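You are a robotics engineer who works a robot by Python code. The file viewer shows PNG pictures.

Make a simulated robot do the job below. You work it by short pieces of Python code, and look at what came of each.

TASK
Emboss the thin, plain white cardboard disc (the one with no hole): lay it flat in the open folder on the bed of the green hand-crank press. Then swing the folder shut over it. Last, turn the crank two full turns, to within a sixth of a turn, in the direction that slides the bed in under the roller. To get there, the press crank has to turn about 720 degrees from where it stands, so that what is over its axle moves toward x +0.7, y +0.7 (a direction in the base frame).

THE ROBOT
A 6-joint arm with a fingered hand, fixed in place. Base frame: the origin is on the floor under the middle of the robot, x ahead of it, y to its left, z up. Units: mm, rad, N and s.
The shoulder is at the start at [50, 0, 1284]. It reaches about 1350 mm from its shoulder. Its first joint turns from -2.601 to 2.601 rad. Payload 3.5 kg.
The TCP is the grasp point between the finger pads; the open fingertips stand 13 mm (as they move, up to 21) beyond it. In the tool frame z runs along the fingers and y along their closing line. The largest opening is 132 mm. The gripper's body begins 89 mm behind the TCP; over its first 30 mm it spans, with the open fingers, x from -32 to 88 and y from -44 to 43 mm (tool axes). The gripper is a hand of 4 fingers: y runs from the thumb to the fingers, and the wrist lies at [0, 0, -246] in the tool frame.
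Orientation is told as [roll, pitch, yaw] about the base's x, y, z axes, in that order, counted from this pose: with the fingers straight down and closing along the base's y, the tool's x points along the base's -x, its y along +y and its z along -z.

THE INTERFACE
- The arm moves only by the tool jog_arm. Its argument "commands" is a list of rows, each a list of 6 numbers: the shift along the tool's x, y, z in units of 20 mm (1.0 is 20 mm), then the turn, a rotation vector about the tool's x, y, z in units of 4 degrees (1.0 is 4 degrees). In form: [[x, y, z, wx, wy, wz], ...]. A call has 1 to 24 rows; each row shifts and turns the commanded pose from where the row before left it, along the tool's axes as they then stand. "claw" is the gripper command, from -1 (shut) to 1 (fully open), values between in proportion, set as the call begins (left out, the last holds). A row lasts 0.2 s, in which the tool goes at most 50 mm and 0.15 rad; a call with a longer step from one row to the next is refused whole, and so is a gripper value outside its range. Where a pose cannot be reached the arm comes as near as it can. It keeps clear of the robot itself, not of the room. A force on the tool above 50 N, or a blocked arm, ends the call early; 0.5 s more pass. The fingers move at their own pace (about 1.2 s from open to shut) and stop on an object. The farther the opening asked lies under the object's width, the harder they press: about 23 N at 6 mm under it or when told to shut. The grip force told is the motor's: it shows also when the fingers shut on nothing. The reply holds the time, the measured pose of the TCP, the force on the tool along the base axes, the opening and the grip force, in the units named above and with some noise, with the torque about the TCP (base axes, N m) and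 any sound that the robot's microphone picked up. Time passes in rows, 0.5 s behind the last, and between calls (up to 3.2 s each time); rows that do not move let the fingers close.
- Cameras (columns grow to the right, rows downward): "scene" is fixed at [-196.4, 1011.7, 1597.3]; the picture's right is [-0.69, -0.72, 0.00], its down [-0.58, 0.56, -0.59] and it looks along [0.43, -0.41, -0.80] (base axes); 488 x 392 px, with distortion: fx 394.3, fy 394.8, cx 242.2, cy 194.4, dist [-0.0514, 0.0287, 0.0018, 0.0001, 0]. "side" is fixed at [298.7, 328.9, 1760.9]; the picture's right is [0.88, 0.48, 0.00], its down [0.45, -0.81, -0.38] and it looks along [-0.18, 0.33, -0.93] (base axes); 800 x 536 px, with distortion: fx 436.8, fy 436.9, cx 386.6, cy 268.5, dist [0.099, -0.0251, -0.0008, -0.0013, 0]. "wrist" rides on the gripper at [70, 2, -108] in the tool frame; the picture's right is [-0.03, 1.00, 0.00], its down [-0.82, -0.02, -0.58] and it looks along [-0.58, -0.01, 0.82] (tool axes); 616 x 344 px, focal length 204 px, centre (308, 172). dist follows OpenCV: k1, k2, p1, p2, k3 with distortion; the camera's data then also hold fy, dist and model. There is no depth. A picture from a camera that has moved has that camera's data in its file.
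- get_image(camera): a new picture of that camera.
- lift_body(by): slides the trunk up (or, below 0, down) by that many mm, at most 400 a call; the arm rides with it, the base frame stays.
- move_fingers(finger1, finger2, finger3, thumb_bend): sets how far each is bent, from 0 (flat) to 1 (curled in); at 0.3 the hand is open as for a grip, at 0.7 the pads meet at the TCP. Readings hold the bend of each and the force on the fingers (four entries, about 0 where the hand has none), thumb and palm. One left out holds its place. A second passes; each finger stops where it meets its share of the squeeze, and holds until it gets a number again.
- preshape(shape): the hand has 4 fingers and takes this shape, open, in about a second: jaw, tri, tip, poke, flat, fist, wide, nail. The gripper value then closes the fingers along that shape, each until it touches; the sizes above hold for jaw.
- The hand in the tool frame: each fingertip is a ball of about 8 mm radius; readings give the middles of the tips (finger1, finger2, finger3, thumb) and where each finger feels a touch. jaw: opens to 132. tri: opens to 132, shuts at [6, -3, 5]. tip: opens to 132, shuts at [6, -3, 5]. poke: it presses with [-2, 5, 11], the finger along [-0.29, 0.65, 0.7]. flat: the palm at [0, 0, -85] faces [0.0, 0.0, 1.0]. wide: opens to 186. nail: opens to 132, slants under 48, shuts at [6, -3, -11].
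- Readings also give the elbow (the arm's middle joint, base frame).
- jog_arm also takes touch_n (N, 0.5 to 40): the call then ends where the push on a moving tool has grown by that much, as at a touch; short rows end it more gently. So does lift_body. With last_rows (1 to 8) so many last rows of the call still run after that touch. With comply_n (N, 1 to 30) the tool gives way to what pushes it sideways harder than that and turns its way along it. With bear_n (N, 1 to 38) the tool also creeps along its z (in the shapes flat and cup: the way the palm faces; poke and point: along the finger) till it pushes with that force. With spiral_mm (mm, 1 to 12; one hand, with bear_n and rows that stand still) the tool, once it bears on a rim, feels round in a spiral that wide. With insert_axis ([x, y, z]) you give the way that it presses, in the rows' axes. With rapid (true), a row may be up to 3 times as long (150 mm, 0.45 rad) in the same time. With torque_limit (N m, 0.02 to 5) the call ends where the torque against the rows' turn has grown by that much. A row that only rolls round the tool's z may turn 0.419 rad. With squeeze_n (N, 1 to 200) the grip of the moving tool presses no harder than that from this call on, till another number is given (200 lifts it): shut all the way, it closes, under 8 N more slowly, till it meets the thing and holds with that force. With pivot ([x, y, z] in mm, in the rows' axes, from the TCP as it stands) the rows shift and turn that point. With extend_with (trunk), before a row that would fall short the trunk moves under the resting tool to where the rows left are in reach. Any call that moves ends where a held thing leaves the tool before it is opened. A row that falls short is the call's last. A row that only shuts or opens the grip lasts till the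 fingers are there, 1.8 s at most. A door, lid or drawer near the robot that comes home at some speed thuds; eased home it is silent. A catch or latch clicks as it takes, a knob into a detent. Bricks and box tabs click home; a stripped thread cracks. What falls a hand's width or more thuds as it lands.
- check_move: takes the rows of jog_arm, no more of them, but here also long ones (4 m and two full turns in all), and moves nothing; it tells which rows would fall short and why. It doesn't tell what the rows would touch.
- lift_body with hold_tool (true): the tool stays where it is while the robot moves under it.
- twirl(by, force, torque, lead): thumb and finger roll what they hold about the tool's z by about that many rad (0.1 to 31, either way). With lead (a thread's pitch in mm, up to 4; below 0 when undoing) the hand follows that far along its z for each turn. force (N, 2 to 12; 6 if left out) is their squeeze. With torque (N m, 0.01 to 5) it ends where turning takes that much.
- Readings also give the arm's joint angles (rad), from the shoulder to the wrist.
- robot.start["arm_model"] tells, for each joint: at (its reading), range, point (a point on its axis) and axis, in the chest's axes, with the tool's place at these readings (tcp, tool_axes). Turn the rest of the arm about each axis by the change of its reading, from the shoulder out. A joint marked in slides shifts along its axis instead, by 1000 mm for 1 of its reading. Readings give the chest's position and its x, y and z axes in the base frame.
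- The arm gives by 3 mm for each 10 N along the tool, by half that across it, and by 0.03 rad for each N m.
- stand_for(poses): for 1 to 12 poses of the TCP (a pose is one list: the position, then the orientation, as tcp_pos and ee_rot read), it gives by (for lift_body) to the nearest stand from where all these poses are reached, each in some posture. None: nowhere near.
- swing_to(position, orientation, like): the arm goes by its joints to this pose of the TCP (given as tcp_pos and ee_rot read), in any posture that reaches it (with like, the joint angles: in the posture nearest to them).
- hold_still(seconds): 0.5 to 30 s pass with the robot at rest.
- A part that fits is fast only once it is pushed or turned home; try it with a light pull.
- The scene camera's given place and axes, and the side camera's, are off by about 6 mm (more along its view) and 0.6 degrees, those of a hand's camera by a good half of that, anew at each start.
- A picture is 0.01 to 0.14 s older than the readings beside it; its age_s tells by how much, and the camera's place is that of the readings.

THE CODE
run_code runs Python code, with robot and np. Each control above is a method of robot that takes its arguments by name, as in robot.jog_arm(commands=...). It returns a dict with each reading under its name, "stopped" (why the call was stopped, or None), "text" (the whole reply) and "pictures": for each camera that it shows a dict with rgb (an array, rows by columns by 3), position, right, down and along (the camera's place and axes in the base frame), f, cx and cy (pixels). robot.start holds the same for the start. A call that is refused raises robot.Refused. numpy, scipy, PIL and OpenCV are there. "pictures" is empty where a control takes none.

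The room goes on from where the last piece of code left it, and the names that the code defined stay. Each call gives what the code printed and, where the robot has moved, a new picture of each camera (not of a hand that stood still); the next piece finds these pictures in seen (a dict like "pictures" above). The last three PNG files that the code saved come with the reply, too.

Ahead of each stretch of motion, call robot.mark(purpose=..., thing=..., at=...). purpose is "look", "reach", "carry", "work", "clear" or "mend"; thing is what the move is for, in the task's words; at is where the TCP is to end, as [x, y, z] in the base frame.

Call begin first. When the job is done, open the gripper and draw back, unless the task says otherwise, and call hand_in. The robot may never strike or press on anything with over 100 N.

Request:
begin()

```text
The code runs in /workdir/runs/start0.
clock: 0.0
tcp_pos: [-143.1, 538.3, 1038.6]
ee_rot: [-0.001, 0.0, -0.001]
force: [-0.6, 0.0, 0.3]
wrist_torque: [0.01, 0.0, 0.02]
opening: 132.0
gripper_force: 0.1
shape: jaw
bend: [0.3, 0.3, 0.3, 0.3]
finger forces: [0.1, 0.0, 0.1, 0.0, 0.0, 0.0]
fingertips: [[18.3, 74.3, 4.8], [-18.5, 73.1, 5.3], [-17.7, -73.5, 4.9], [17.9, -73.9, 5.3]]
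joint angles: [-1.915, 0.0, 0.045, 0.045, 0.0, -1.571, 0.344]
elbow: [-109.5, 444.4, 1283.7]
trunk travel left (down, up): [-949.0, 21.0]
chest position: [-0.1, -0.3, 1285.2]
chest axes: [[1.0, 0.0, 0.0], [0.0, 1.0, 0.0], [0.0, 0.0, 1.0]]
at 0 s; pictures: scene, wrist, side
```

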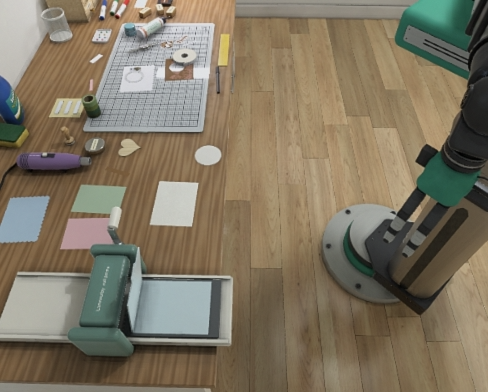

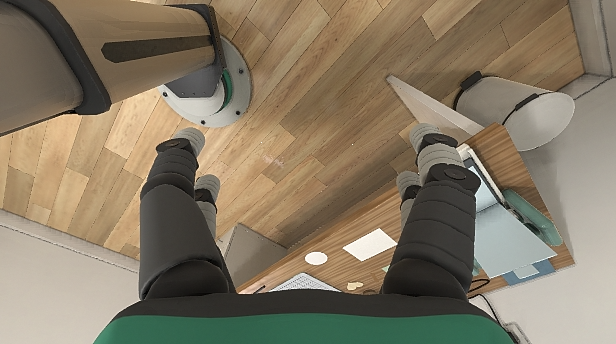

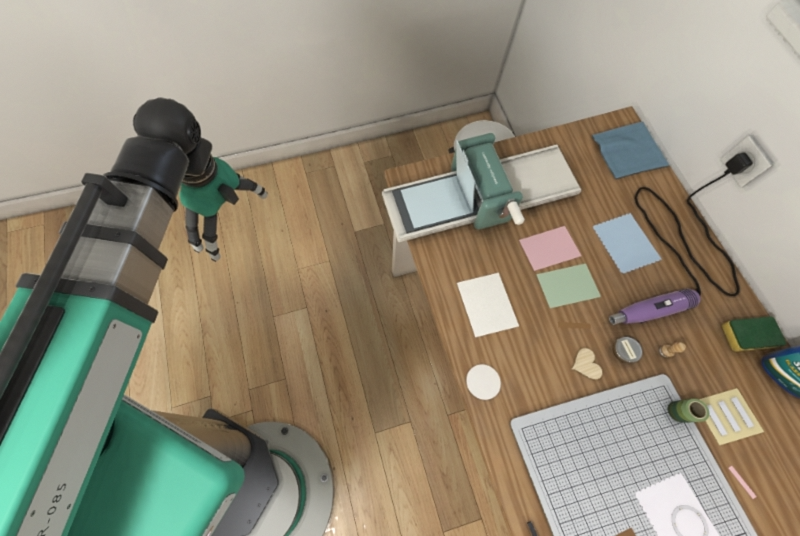

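```python
import numpy as np, cv2
from PIL import Image
S=robot.start
print(S.keys())
for k,v in S['pictures'].items():
    print(k,{a:(b if a!='rgb' else b.shape) for a,b in v.items()})
print(S['arm_model'])
def crop(p,box,s,name):
    im=Image.fromarray(np.asarray(p['rgb']).astype(np.uint8)).crop(box)
    im=im.resize((int(im.width*s),int(im.height*s)),Image.BICUBIC); im.save(name)
P=S['pictures']
crop(P['scene'],(0,190,250,392),5,'a.png')
crop(P['side'],(370,110,600,260),6,'b.png')
crop(P['wrist'],(280,110,600,320),4,'c.png')
```

```text
dict_keys(['stopped', 'text', 'clock', 'tcp_pos', 'ee_rot', 'force', 'wrist_torque', 'opening', 'gripper_force', 'shape', 'bend', 'finger forces', 'fingertips', 'joint angles', 'elbow', 'trunk travel left (down, up)', 'chest position', 'chest axes', 'pictures', 'arm_model'])
scene {'position': array([-196.4, 1011.7, 1597.3]), 'right': array([-0.6911, -0.7227,  0.    ]), 'down': array([-0.5816,  0.5562, -0.5936]), 'along': array([ 0.429 , -0.4103, -0.8047]), 'f': 394.3, 'cx': 242.2, 'cy': 194.4, 'fy': 394.8, 'dist': array([-0.0514,  0.0287,  0.0018,  0.0001,  0.    ]), 'model': 'radial', 'age_s': 0.05, 'rgb': (392, 488, 3)}
wrist {'position': array([-213.6,  539.8, 1145.5]), 'right': array([ 2.560e-02,  9.997e-01, -5.000e-04]), 'down': array([ 0.8155, -0.0207,  0.5783]), 'along': array([ 0.5782, -0.0152, -0.8158]), 'f': 204.4, 'cx': 308.0, 'cy': 172.0, 'age_s': 0.054, 'rgb': (344, 616, 3)}
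side {'position': array([ 298.7,  328.9, 1760.9]), 'right': array([0.8753, 0.4835, 0.    ]), 'down': array([ 0.4477, -0.8104, -0.378 ]), 'along': array([-0.1828,  0.3309, -0.9258]), 'f': 436.8, 'cx': 386.6, 'cy': 268.5, 'fy': 436.9, 'dist': array([ 0.099 , -0.0251, -0.0008, -0.0013,  0.    ]), 'model': 'radial', 'age_s': 0.106, 'rgb': (536, 800, 3)}
{'at': [-1.91498, 0.00017, 0.0459, 0.04608, 0.0, -1.5708, 0.34418], 'range': [[-2.56563, 2.56563], [0.0, 0.0], [0.0, 0.31416], [0.0, 0.31416], [-2.86234, 2.86234], [-2.00713, 2.00713], [-3.00197, 3.00197]], 'point': [[50.0, 0.0, -110.0], [50.0, 0.0, 0.0], [-87.0, 382.2, 0.0], [-109.3, 444.3, 0.0], [-109.3, 444.3, 0.0], [-143.0, 538.4, 0.0], [-143.0, 538.4, -65.0]], 'axis': [[0.0, 0.0, -1.0], [0.0, 0.0, 0.0], [-0.3375, 0.9413, 0.0], [-0.3375, 0.9413, 0.0], [-0.3375, 0.9413, 0.0], [0.9413, 0.3375, 0.0001], [0.0001, 0.0, -1.0]], 'slides': [False, False, True, True, False, False, False], 'tcp': [-143.0, 538.4, -246.3], 'tool_axes': [[-1.0, 0.0, -0.0001], [0.0, 1.0, 0.0], [0.0001, 0.0, -1.0]]}
at 0 s; pictures: a.png, b.png, c.png
```

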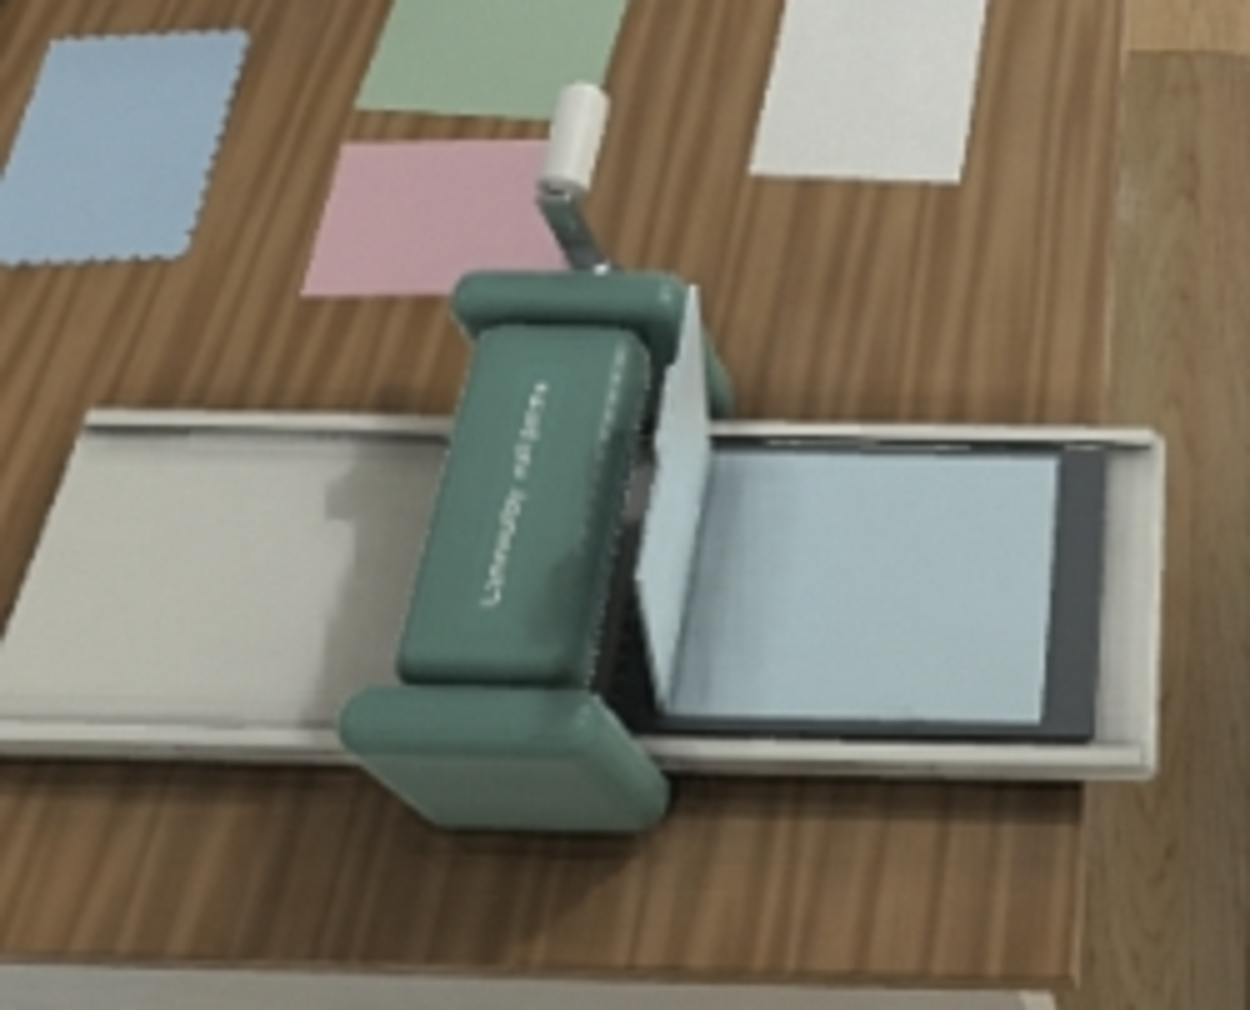

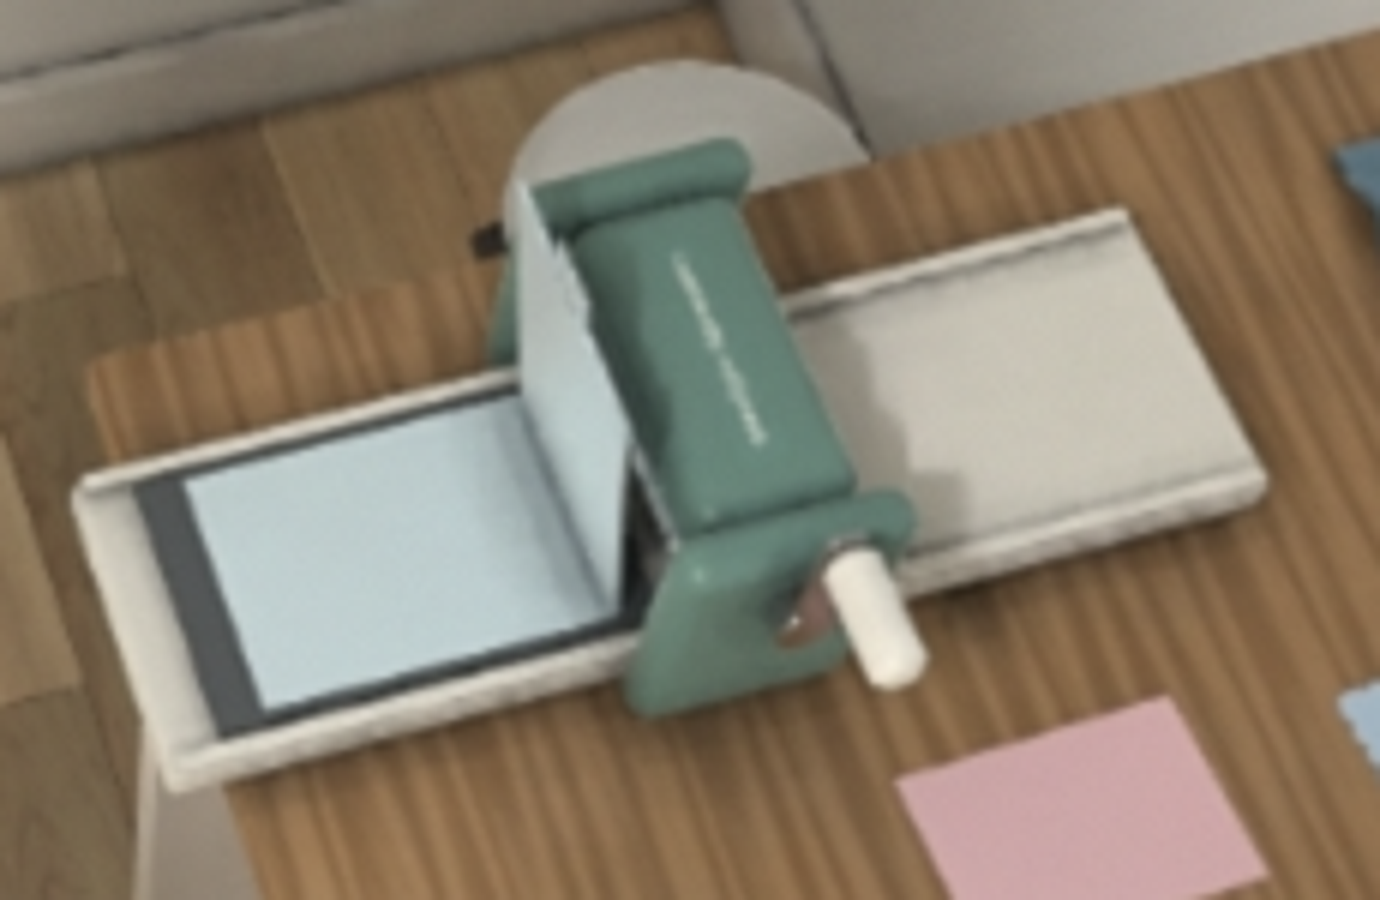

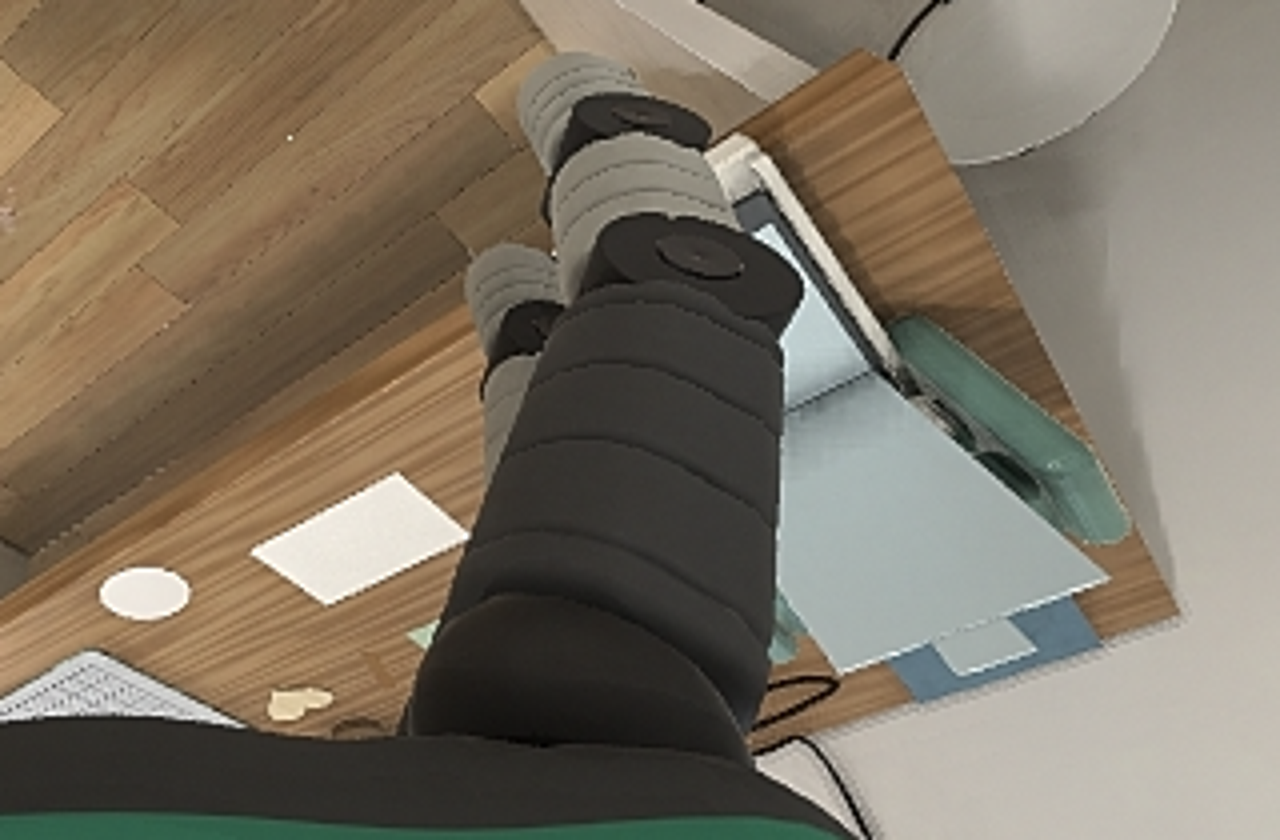

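```python
def avg(cam,n=8):
    ims=[]
    for i in range(n):
        r=robot.get_image(camera=cam); p=r['pictures'][cam]; ims.append(np.asarray(p['rgb']).astype(float))
    p=dict(p); p['rgb']=np.mean(ims,0); return p
A0={c:avg(c) for c in ['scene','side','wrist']}
def KD(p):
    K=np.array([[p['f'],0,p['cx']],[0,p.get('fy',p['f']),p['cy']],[0,0,1.]]); D=np.array(p.get('dist',np.zeros(5)),float); return K,D
def Rc(p):
    R=np.array([p['right'],p['down'],p['along']],float); u,s,vt=np.linalg.svd(R); return u@vt
def ray(p,uv):
    K,D=KD(p); n=cv2.undistortPoints(np.array([[uv]],float),K,D)[0,0]
    d=Rc(p).T@np.array([n[0],n[1],1]); return np.array(p['position'],float),d/np.linalg.norm(d)
def proj(p,X):
    K,D=KD(p); X=np.atleast_2d(np.array(X,float)); Y=(X-np.array(p['position']))@Rc(p).T
    return cv2.projectPoints(Y,np.zeros(3),np.zeros(3),K,D)[0][:,0]
def tri(obs):
    A=np.zeros((3,3));b=np.zeros(3);rs=[ray(p,uv) for p,uv in obs]
    for o,d in rs:
        M=np.eye(3)-np.outer(d,d);A+=M;b+=M@o
    X=np.linalg.solve(A,b); return X,[round(float(np.linalg.norm(np.cross(X-o,d))),1) for o,d in rs]
def onz(p,uv,z):
    o,d=ray(p,uv); return o+d*(z-o[2])/d[2]
from PIL import ImageDraw
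def gcrop(p,box,s,name,step=10,pts=None,gain=1.0):
    im=Image.fromarray(np.clip(np.asarray(p['rgb'])*gain,0,255).astype(np.uint8)).crop(box)
    im=im.resize((int(im.width*s),int(im.height*s)),Image.BICUBIC); d=ImageDraw.Draw(im)
    for u in range((box[0]//step+1)*step,box[2],step):
        x=(u-box[0]+.5)*s; d.line([(x,0),(x,8)],fill=(255,255,0)); d.text((x+2,8),str(u),fill=(255,255,0))
    for v in range((box[1]//step+1)*step,box[3],step):
        y=(v-box[1]+.5)*s; d.line([(0,y),(8,y)],fill=(255,255,0)); d.text((10,y-4),str(v),fill=(255,255,0))
    if pts is not None:
        for u,v in pts:
            x=(u-box[0]+.5)*s;y=(v-box[1]+.5)*s; d.ellipse([x-2,y-2,x+2,y+2],outline=(255,0,0))
    im.save(name)
gcrop(A0['scene'],(60,0,260,240),5,'a.png')
gcrop(A0['side'],(430,250,800,536),4,'b.png')
gcrop(A0['scene'],(60,190,160,370),7,'c.png')
```

```text
at 0 s; pictures: a.png, b.png, c.png
```

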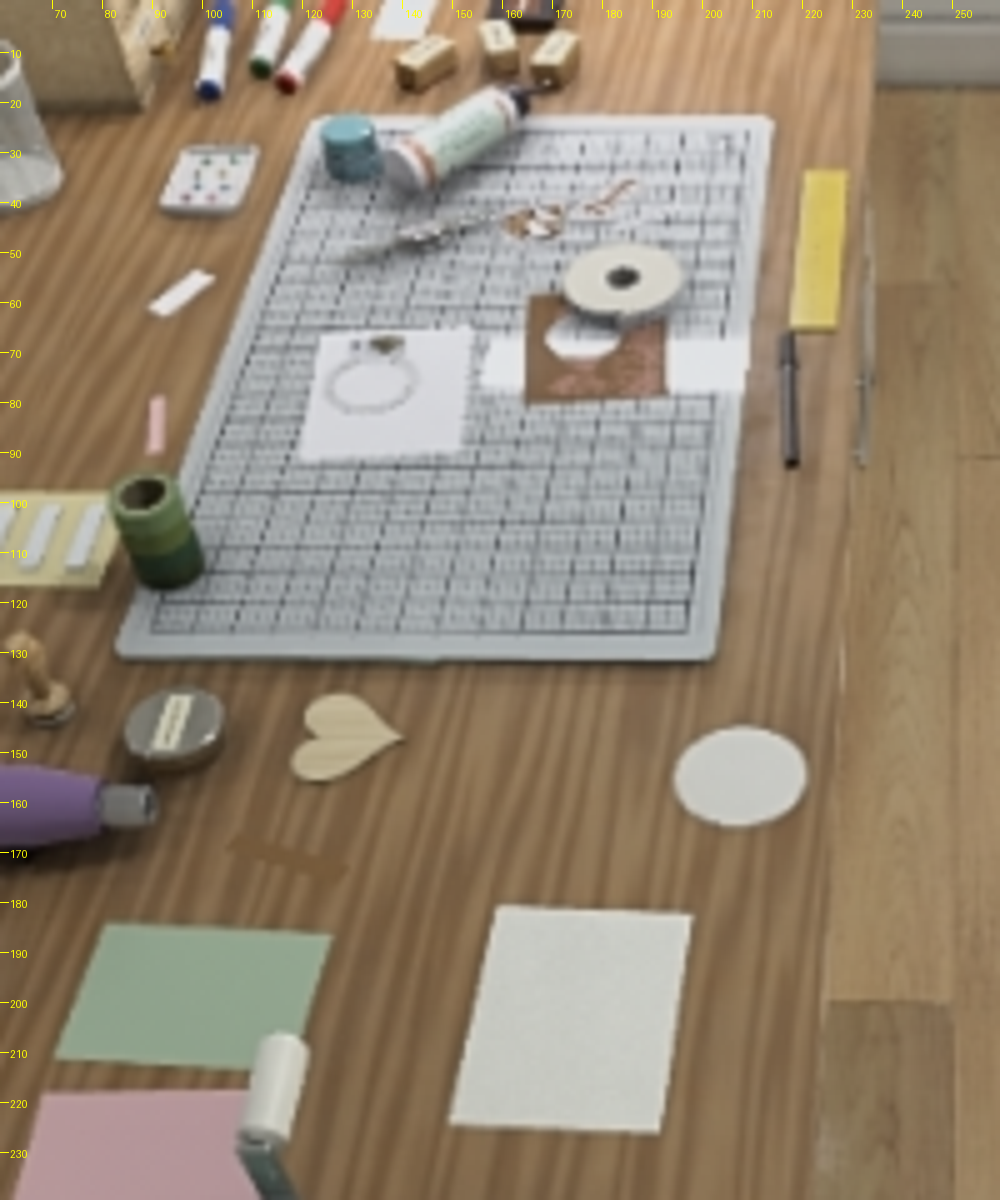

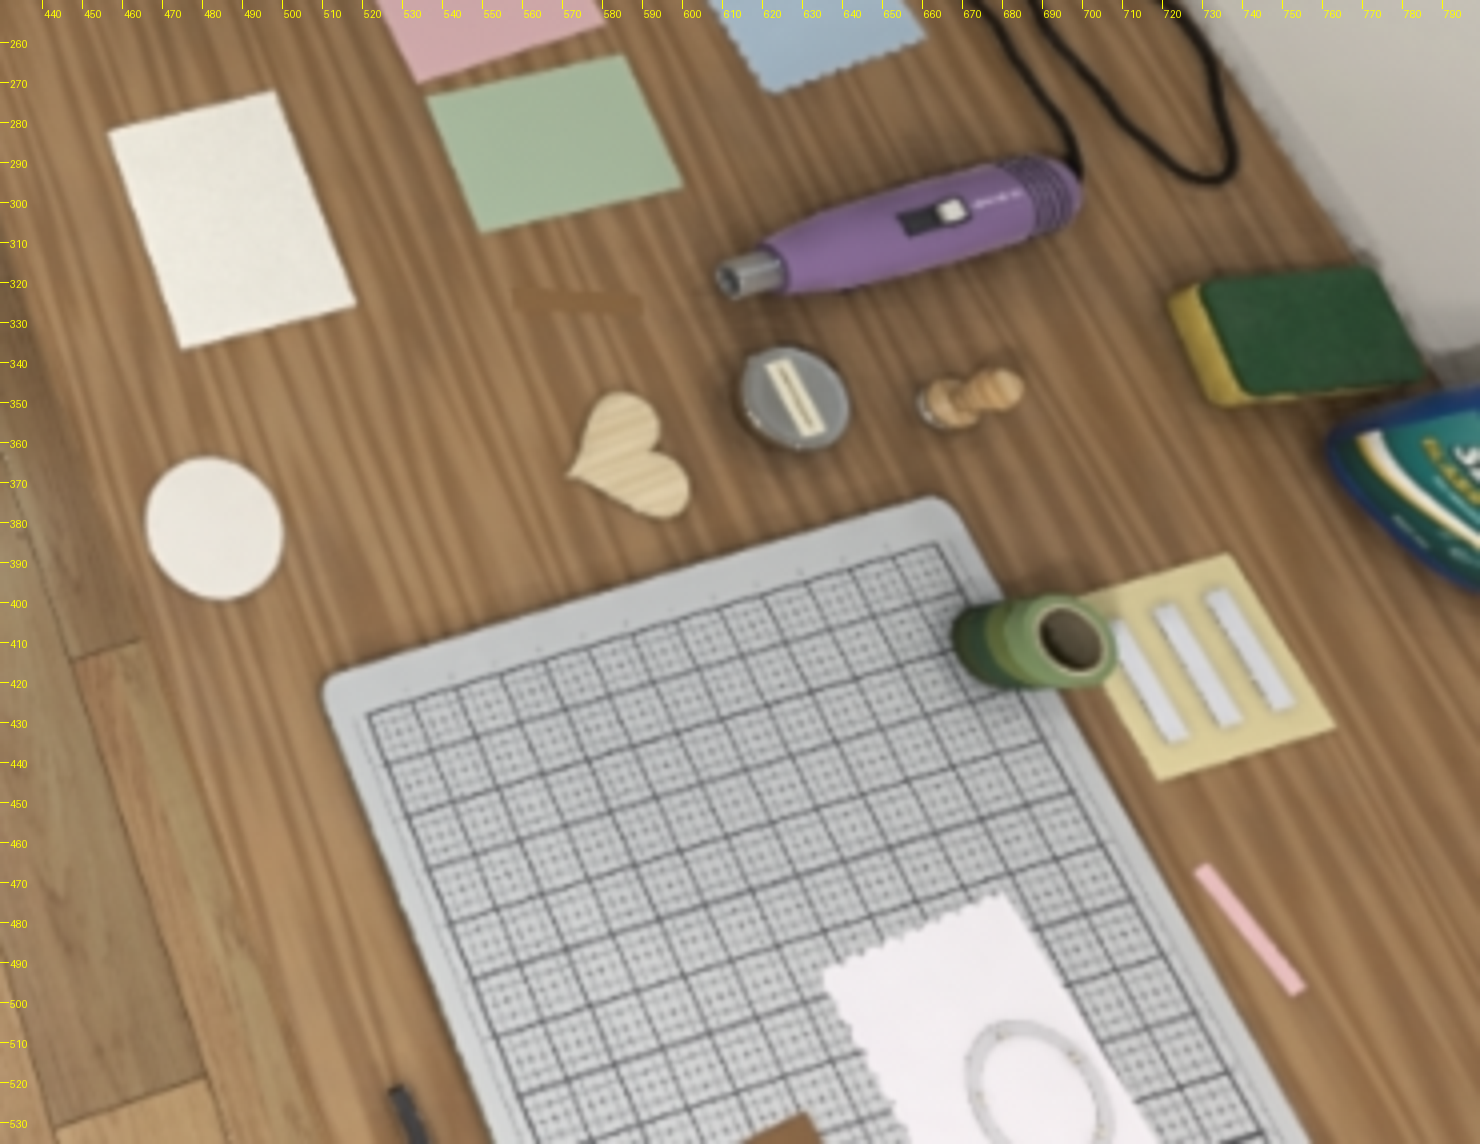

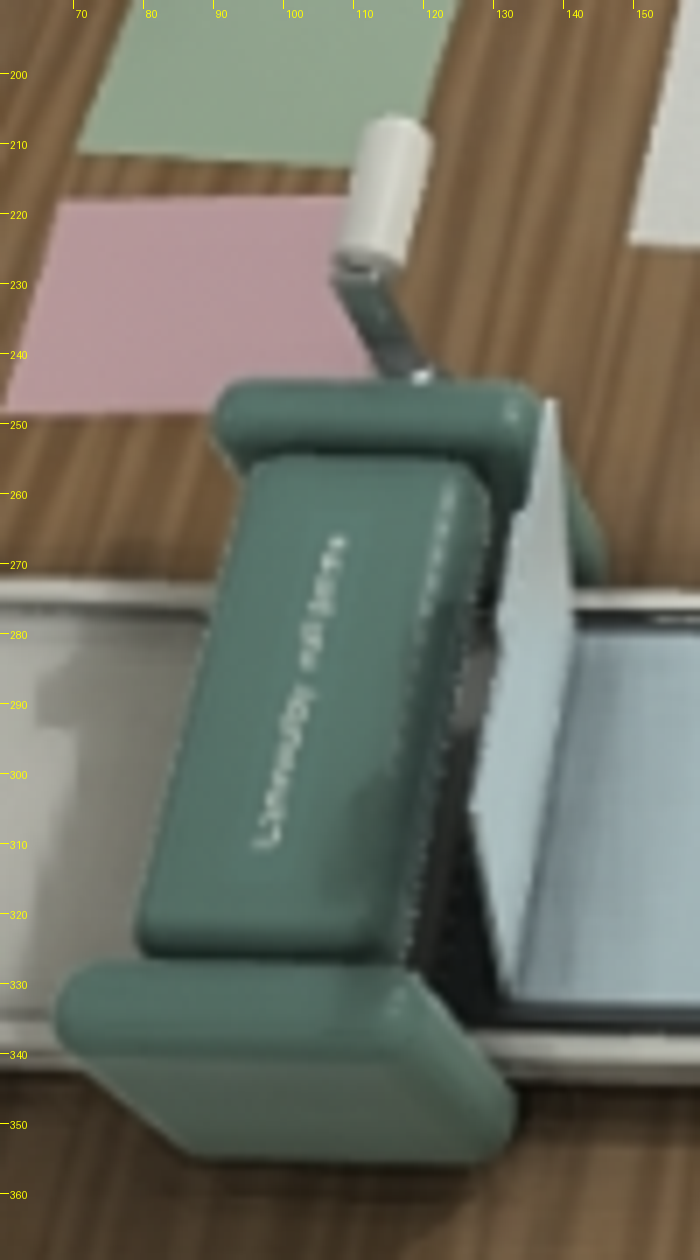

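```python
sc,sd,wr=A0['scene'],A0['side'],A0['wrist']
def cp(box,s,x,y): return (box[0]+x/s-.5, box[1]+y/s-.5)
a=lambda x,y:cp((60,0),5,x,y)
b=lambda x,y:cp((430,250),4,x,y)
a0=lambda x,y:cp((0,190),5,x,y)
b0=lambda x,y:cp((370,110),6,x,y)
c0=lambda x,y:cp((280,110),4,x,y)
pts={
'disc':[(sc,a(740.5,776)),(sd,b(214.5,528)),(wr,c0(145,593))],
'w1':[(sc,a(497,906)),(sd,b(357,304)),(wr,c0(328,605))],
'w2':[(sc,a(693,915)),(sd,b(181,350)),(wr,c0(250,551))],
'w3':[(sc,a(659,1133)),(sd,b(107,132)),(wr,c0(398,472))],
'w4':[(sc,a(449,1123)),(sd,b(275,90))],
'g1':[(sc,a(105,923)),(sd,b(684,186))],
'g2':[(sc,a(332,936)),(sd,b(482,234))],
'g3':[(sc,a(54,1059)),(sd,b(624,54))],
'heart':[(sc,a(405,738)),(sd,b(566,475))],
'matgrid1':[(sc,a(688,633)),(sd,b(368,714))],
'matgrid2':[(sc,a(152,631)),(sd,b(936,543))],
'fold_front_crankside':[(sc,a0(1061,459)),(sd,b0(264,710))],
'fold_front_far':[(sc,a0(1040,722)),(sd,b0(184,481)),(wr,c0(771,224))],
'hinge_far':[(sc,a0(668,714)),(sd,b0(521,396)),(wr,c0(873,371))],
'hinge_crank':[(sc,a0(712,450)),(sd,b0(617,610))],
'lid_far':[(sc,a0(637,575)),(sd,b0(523,180)),(wr,c0(1110,578))],
'lid_crank':[(sc,a0(693,285)),(sd,b0(634,440)),(wr,c0(841,673))],
'table_corner':[(sc,a0(1078,980)),(sd,b0(86,362)),(wr,c0(862,48))],
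'tray_far':[(sc,a0(1152,772)),(sd,b0(74,487))],
'tray_crank':[(sc,a0(1162,430)),(sd,b0(170,775))],
'knob_tip':[(sc,a0(584,98)),(sd,b0(895,665))],
'knob_base':[(sc,a0(562,183)),(sd,b0(850,565))],
}
T={}
for k,o in pts.items():
    X,e=tri(o); X2,e2=tri(o[:2]); T[k]=X; print(k,X.round(1),e,X2.round(1),e2)
```

```text
disc [422.7 553.1 751.4] [3.4, 2.8, 4.0] [421.7 555.5 755.2] [1.9, 1.9]
w1 [443.8 710.9 751. ] [3.4, 3.5, 4.9] [442.2 713.4 754.4] [1.8, 1.8]
w2 [365.2 637.2 750.6] [2.9, 2.4, 3.3] [364.5 639.  752.4] [1.9, 1.9]
w3 [270.  738.9 751.2] [3.1, 2.8, 3.7] [269.  740.9 752.8] [2.1, 2.1]
w4 [346.7 814.8 754.2] [1.4, 1.4] [346.7 814.8 754.2] [1.4, 1.4]
g1 [582.1 875.4 753.4] [2.4, 2.4] [582.1 875.4 753.4] [2.4, 2.4]
g2 [490.1 790.  751.6] [1.6, 1.6] [490.1 790.  751.6] [1.6, 1.6]
g3 [523.1 940.9 751.7] [1.7, 1.7] [523.1 940.9 751.7] [1.7, 1.7]
heart [579.1 678.1 756.3] [2.2, 2.2] [579.1 678.1 756.3] [2.2, 2.2]
matgrid1 [528.7 505.9 760.9] [1.1, 1.1] [528.7 505.9 760.9] [1.1, 1.1]
matgrid2 [759.4 739.7 759. ] [2.4, 2.4] [759.4 739.7 759. ] [2.4, 2.4]
fold_front_crankside [111.9 809.1 781.3] [1.0, 1.0] [111.9 809.1 781.3] [1.0, 1.0]
fold_front_far [ 32.8 888.8 781. ] [3.3, 3.8, 5.8] [ 30.3 891.1 781.6] [1.5, 1.5]
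hinge_far [141.7 997.7 781.4] [4.0, 3.5, 6.6] [ 138.9 1000.6  780.7] [1.0, 1.0]
hinge_crank [220.7 920.  785.7] [0.2, 0.2] [220.7 920.  785.7] [0.2, 0.2]
lid_far [125.3 980.7 932.9] [2.6, 4.0, 5.6] [122.7 982.7 934.8] [1.2, 1.2]
lid_crank [208.8 899.9 930.3] [2.3, 1.4, 2.9] [207.8 901.5 929. ] [0.8, 0.8]
table_corner [-45.3 940.  736.2] [2.1, 10.7, 11.6] [-47.7 942.4 750.1] [1.0, 1.0]
tray_far [-13.5 870.2 772. ] [1.0, 1.0] [-13.5 870.2 772. ] [1.0, 1.0]
tray_crank [ 91.7 765.6 777.6] [1.9, 1.9] [ 91.7 765.6 777.6] [1.9, 1.9]
knob_tip [330.  878.2 902.8] [2.1, 2.1] [330.  878.2 902.8] [2.1, 2.1]
knob_base [299.1 908.5 903.9] [2.2, 2.2] [299.1 908.5 903.9] [2.2, 2.2]
at 0 s; pictures: none, as the robot has not moved
```

```python
from scipy.spatial.transform import Rotation as Rot
R0=np.diag([-1.,1,-1])
def Rtool(e): return Rot.from_euler('xyz',e).as_matrix()@R0
def eul(R): return Rot.from_matrix(R@R0.T).as_euler('xyz')
def tips(r): return np.array(r['tcp_pos'])+np.array(r['fingertips'])@Rtool(r['ee_rot']).T
tp=tips(S); print(tp)
gcrop(sd,(165,140,285,275),8,'a.png',pts=proj(sd,tp),gain=1.3)
gcrop(sc,(370,130,488,270),8,'b.png',pts=proj(sc,tp),gain=1.3)
gcrop(sd,(445,125,535,240),11,'c.png',step=5)
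print(proj(sd,tp),proj(sc,tp))
```

```text
[[-161.3256957   612.6134257  1033.72570241]
 [-124.5269146   611.37612691 1033.22690266]
 [-125.4735137   464.77747351 1033.77350244]
 [-161.0738963   464.4126739  1033.37390264]]
[[248.39930072 184.68529344]
 [264.22539128 193.49722231]
 [216.20618228 254.43559892]
 [199.77641404 245.91700384]] [[405.56733372 251.6154617 ]
 [386.84660793 237.04501626]
 [432.90829332 188.54794823]
 [450.63097915 200.12537946]]
at 0 s; pictures: a.png, b.png, c.png
```

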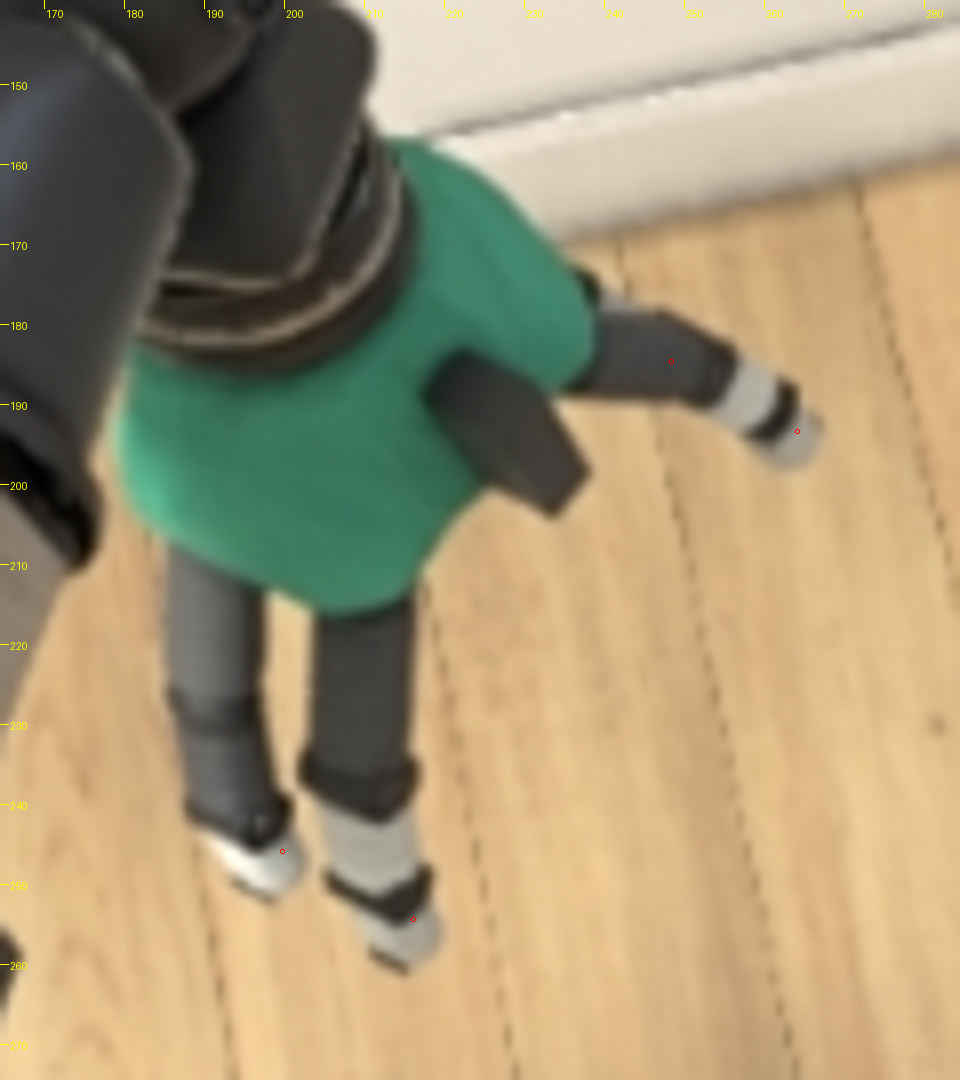

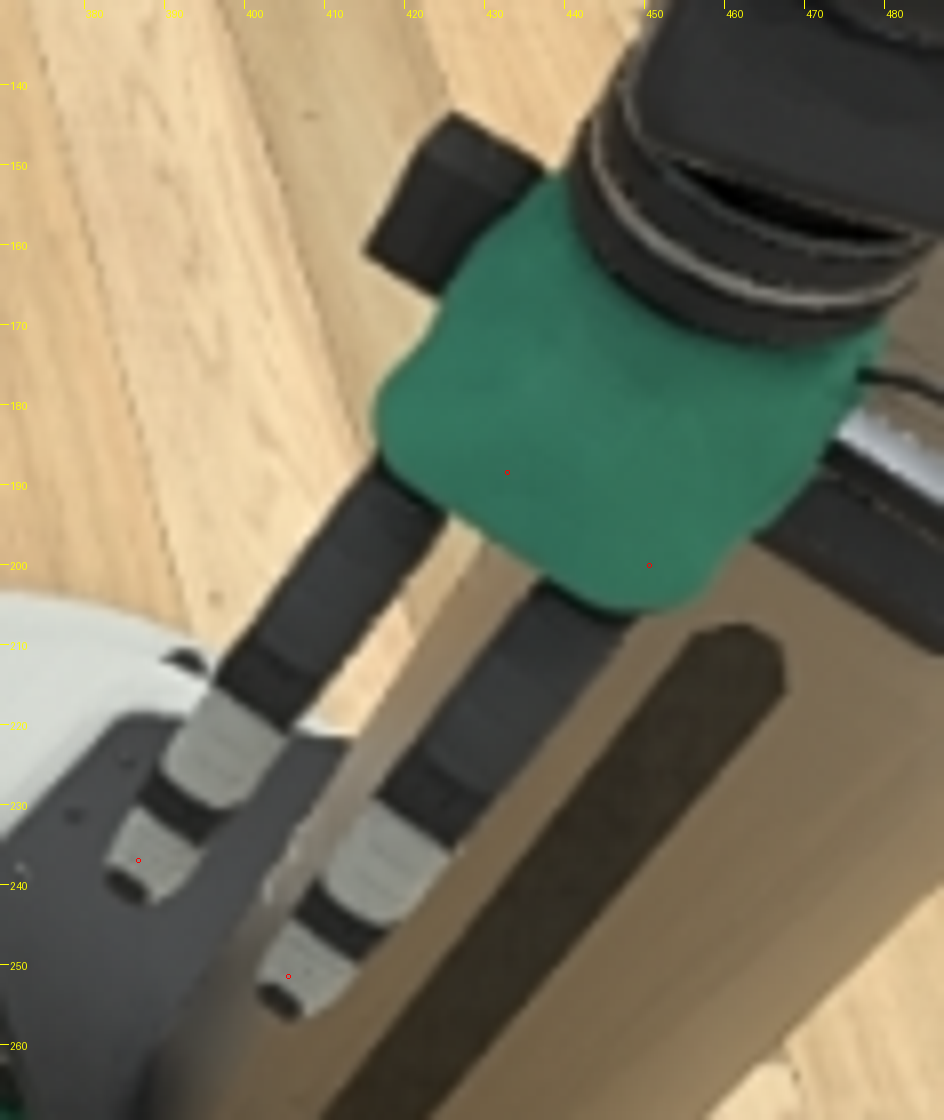

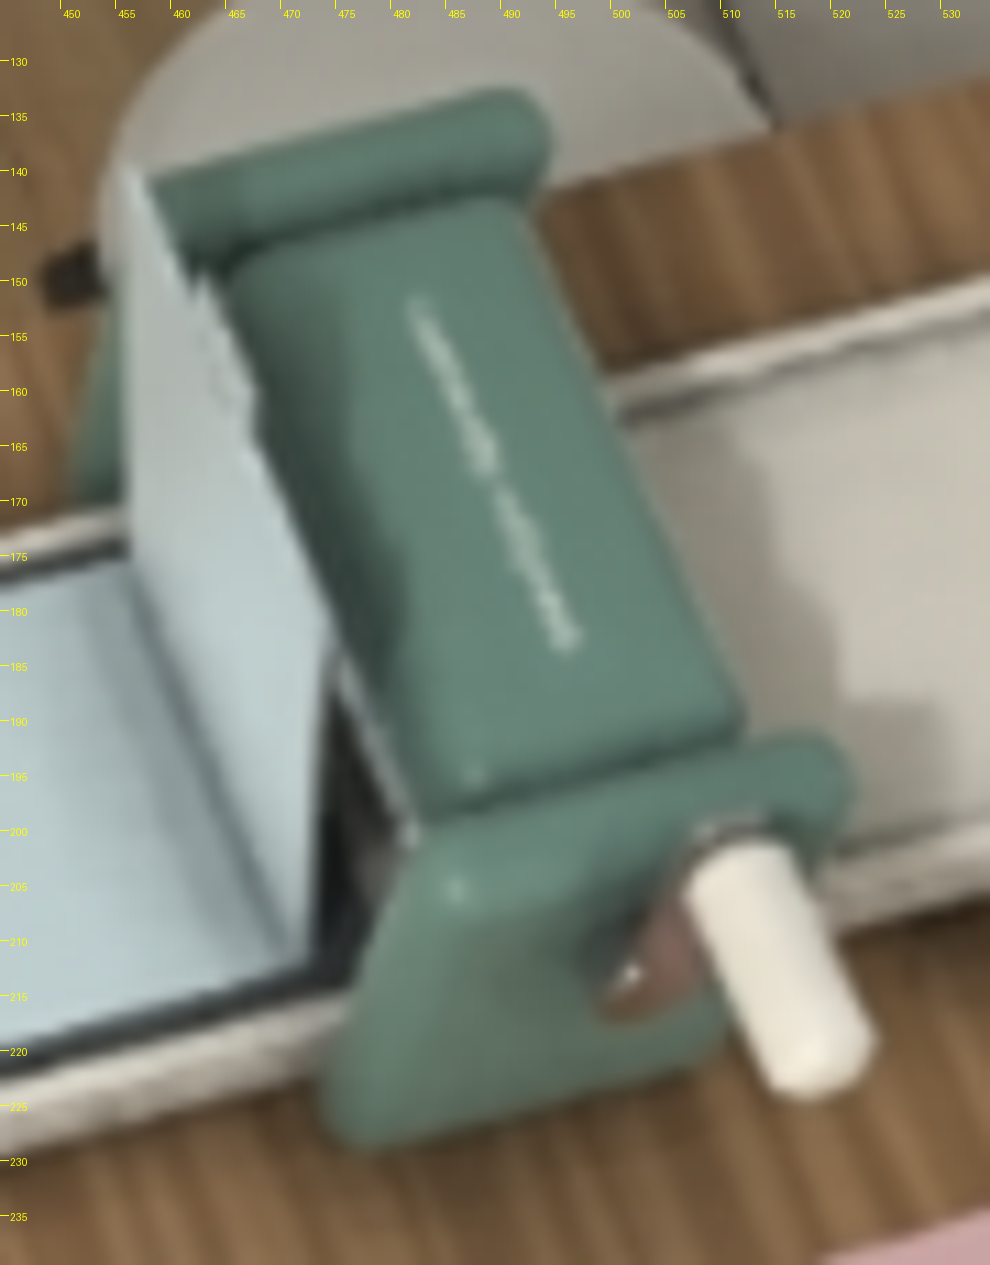

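```python
from scipy.optimize import least_squares
def adj(p,d):
    q=dict(p); R=Rot.from_rotvec(d[3:]).as_matrix(); M=Rc(p)@R.T
    q['right'],q['down'],q['along']=M; q['position']=np.array(p['position'])+d[:3]; return q
def adjw(p,d):  # correction in the camera's own axes (rides with the hand)
    M=Rc(p); return adj(p,np.r_[M.T@d[:3],M.T@d[3:]])
name={id(sc):0,id(sd):1,id(wr):2}
flat=['disc','w1','w2','w3','w4','g1','g2','g3']
use=flat+['heart','matgrid1','matgrid2','fold_front_crankside','fold_front_far','hinge_far','lid_far','lid_crank','knob_tip']
obs={k:[(name[id(p)],uv) for p,uv in pts[k]] for k in use}
known=[(1,tp[1],(263.25,194.25)),(1,tp[2],(215.1,256)),(1,tp[3],(198,247.3)),(0,tp[0],(406.75,251.75)),(0,tp[1],(387.4,237.6))]
def res(x):
    cams=[adj(sc,x[0:6]),adj(sd,x[6:12]),adjw(wr,x[12:18])]; zt=x[18]; X=x[19:].reshape(-1,3); r=[]
    for i,s in enumerate([(4,.007),(4,.007),(2.2,.004)]):
        r+=list(x[6*i:6*i+3]/s[0])+list(x[6*i+3:6*i+6]/s[1])
    for k,Xk in zip(use,X):
        for c,uv in obs[k]: r+=list((proj(cams[c],Xk)[0]-uv)/(0.3 if k in flat else 0.6))
        if k in flat: r.append((Xk[2]-zt-(1 if k=='disc' else 0))/.4)
    for c,Xk,uv in known: r+=list((proj(cams[c],Xk)[0]-uv)/0.8)
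    return np.array(r)
x0=np.r_[np.zeros(18),751,np.array([T[k] for k in use]).ravel()]
o=least_squares(res,x0,x_scale='jac'); x=o.x
print(o.cost,x[:18].round(4).reshape(3,6),x[18])
for k,Xk in zip(use,x[19:].reshape(-1,3)): T[k]=Xk; print(k,Xk.round(1))
dSC,dSD,dWR=x[0:6],x[6:12],x[12:18]; ZT=x[18]
SC,SD,WR=adj(sc,dSC),adj(sd,dSD),adjw(wr,dWR)
U=np.array([1,1,0])/2**.5; V=np.array([-1,1,0])/2**.5; Z=np.array([0,0,1.])
def W(u,v,z): return u*U+v*V+z*Z
def uvz(X): X=np.asarray(X,float); return np.array([X@U,X@V,X@Z]).T
def ortho(p,z,ur,vr,s,name=None,step=20):
    us=np.arange(ur[0],ur[1],1/s); vs=np.arange(vr[1],vr[0],-1/s)
    uu,vv=np.meshgrid(us,vs); X=uu[...,None]*U+vv[...,None]*V+z*Z
    px=proj(p,X.reshape(-1,3)).reshape(len(vs),len(us),2).astype(np.float32)
    im=cv2.remap(np.asarray(p['rgb']).astype(np.float32),px[...,0],px[...,1],cv2.INTER_CUBIC)
    I=Image.fromarray(np.clip(im,0,255).astype(np.uint8)); d=ImageDraw.Draw(I)
    for u in range(int(ur[0]//step+1)*step,int(ur[1]),step):
        xx=(u-ur[0])*s; d.line([(xx,0),(xx,8)],fill=(255,255,0)); d.text((xx+2,8),str(u),fill=(255,255,0))
    for v in range(int(vr[0]//step+1)*step,int(vr[1]),step):
        yy=(vr[1]-v)*s; d.line([(0,yy),(8,yy)],fill=(255,255,0)); d.text((10,yy-4),str(v),fill=(255,255,0))
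    if name: I.save(name)
    return im
ortho(SC,ZT,(560,1000),(-100,740),1.6,'a.png',40); ortho(SD,ZT,(560,1000),(-100,740),1.6,'b.png',40);ortho(WR,ZT,(560,1000),(-100,740),1.6,'c.png',40)
for k in T: print(k,uvz(T[k]).round(1))
```

```text
17.093859733320812 [[ 5.0130e+00 -2.2458e+00 -1.1343e+00  2.8000e-03  2.4000e-03 -5.6000e-03]
 [-2.5144e+00  2.6023e+00  1.2311e+00 -2.8000e-03 -2.9000e-03 -5.7000e-03]
 [ 6.4450e-01 -7.2400e-01 -2.9040e+00 -1.7000e-03  3.8000e-03 -3.9000e-03]] 751.8511802118109
disc [422.3 554.  752.8]
w1 [444.  711.7 751.9]
w2 [365.2 638.  751.8]
w3 [270.5 740.  751.9]
w4 [349.1 813.5 752. ]
g1 [584.5 872.7 751.9]
g2 [491.5 787.7 751.7]
g3 [525.4 938.1 751.8]
heart [580.5 675.7 754.6]
matgrid1 [529.7 504.  758.3]
matgrid2 [761.5 736.3 757. ]
fold_front_crankside [114.  808.7 781.3]
fold_front_far [ 34.1 890.3 780.6]
hinge_far [142.7 999.  781.7]
lid_far [126.2 981.4 934. ]
lid_crank [208.6 900.7 932.9]
knob_tip [331.9 876.4 903.1]
disc [690.4  93.2 752.8]
w1 [817.2 189.3 751.9]
w2 [709.4 192.8 751.8]
w3 [714.5 332.  751.9]
w4 [822.1 328.4 752. ]
g1 [1030.4  203.8  751.9]
g2 [904.5 209.4 751.7]
g3 [1034.8  291.8  751.8]
heart [888.3  67.2 754.6]
matgrid1 [730.9 -18.1 758.3]
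matgrid2 [1059.1  -17.8  757. ]
fold_front_crankside [652.5 491.3 781.3]
fold_front_far [653.7 605.4 780.6]
hinge_far [807.3 605.4 781.7]
hinge_crank [806.6 494.5 785.7]
lid_far [783.2 604.7 934. ]
lid_crank [784.4 489.4 932.9]
table_corner [632.6 696.7 736.2]
tray_far [605.8 624.9 772. ]
tray_crank [606.2 476.6 777.6]
knob_tip [854.4 385.1 903.1]
knob_base [853.9 430.9 903.9]
at 0 s; pictures: a.png, b.png, c.png
```

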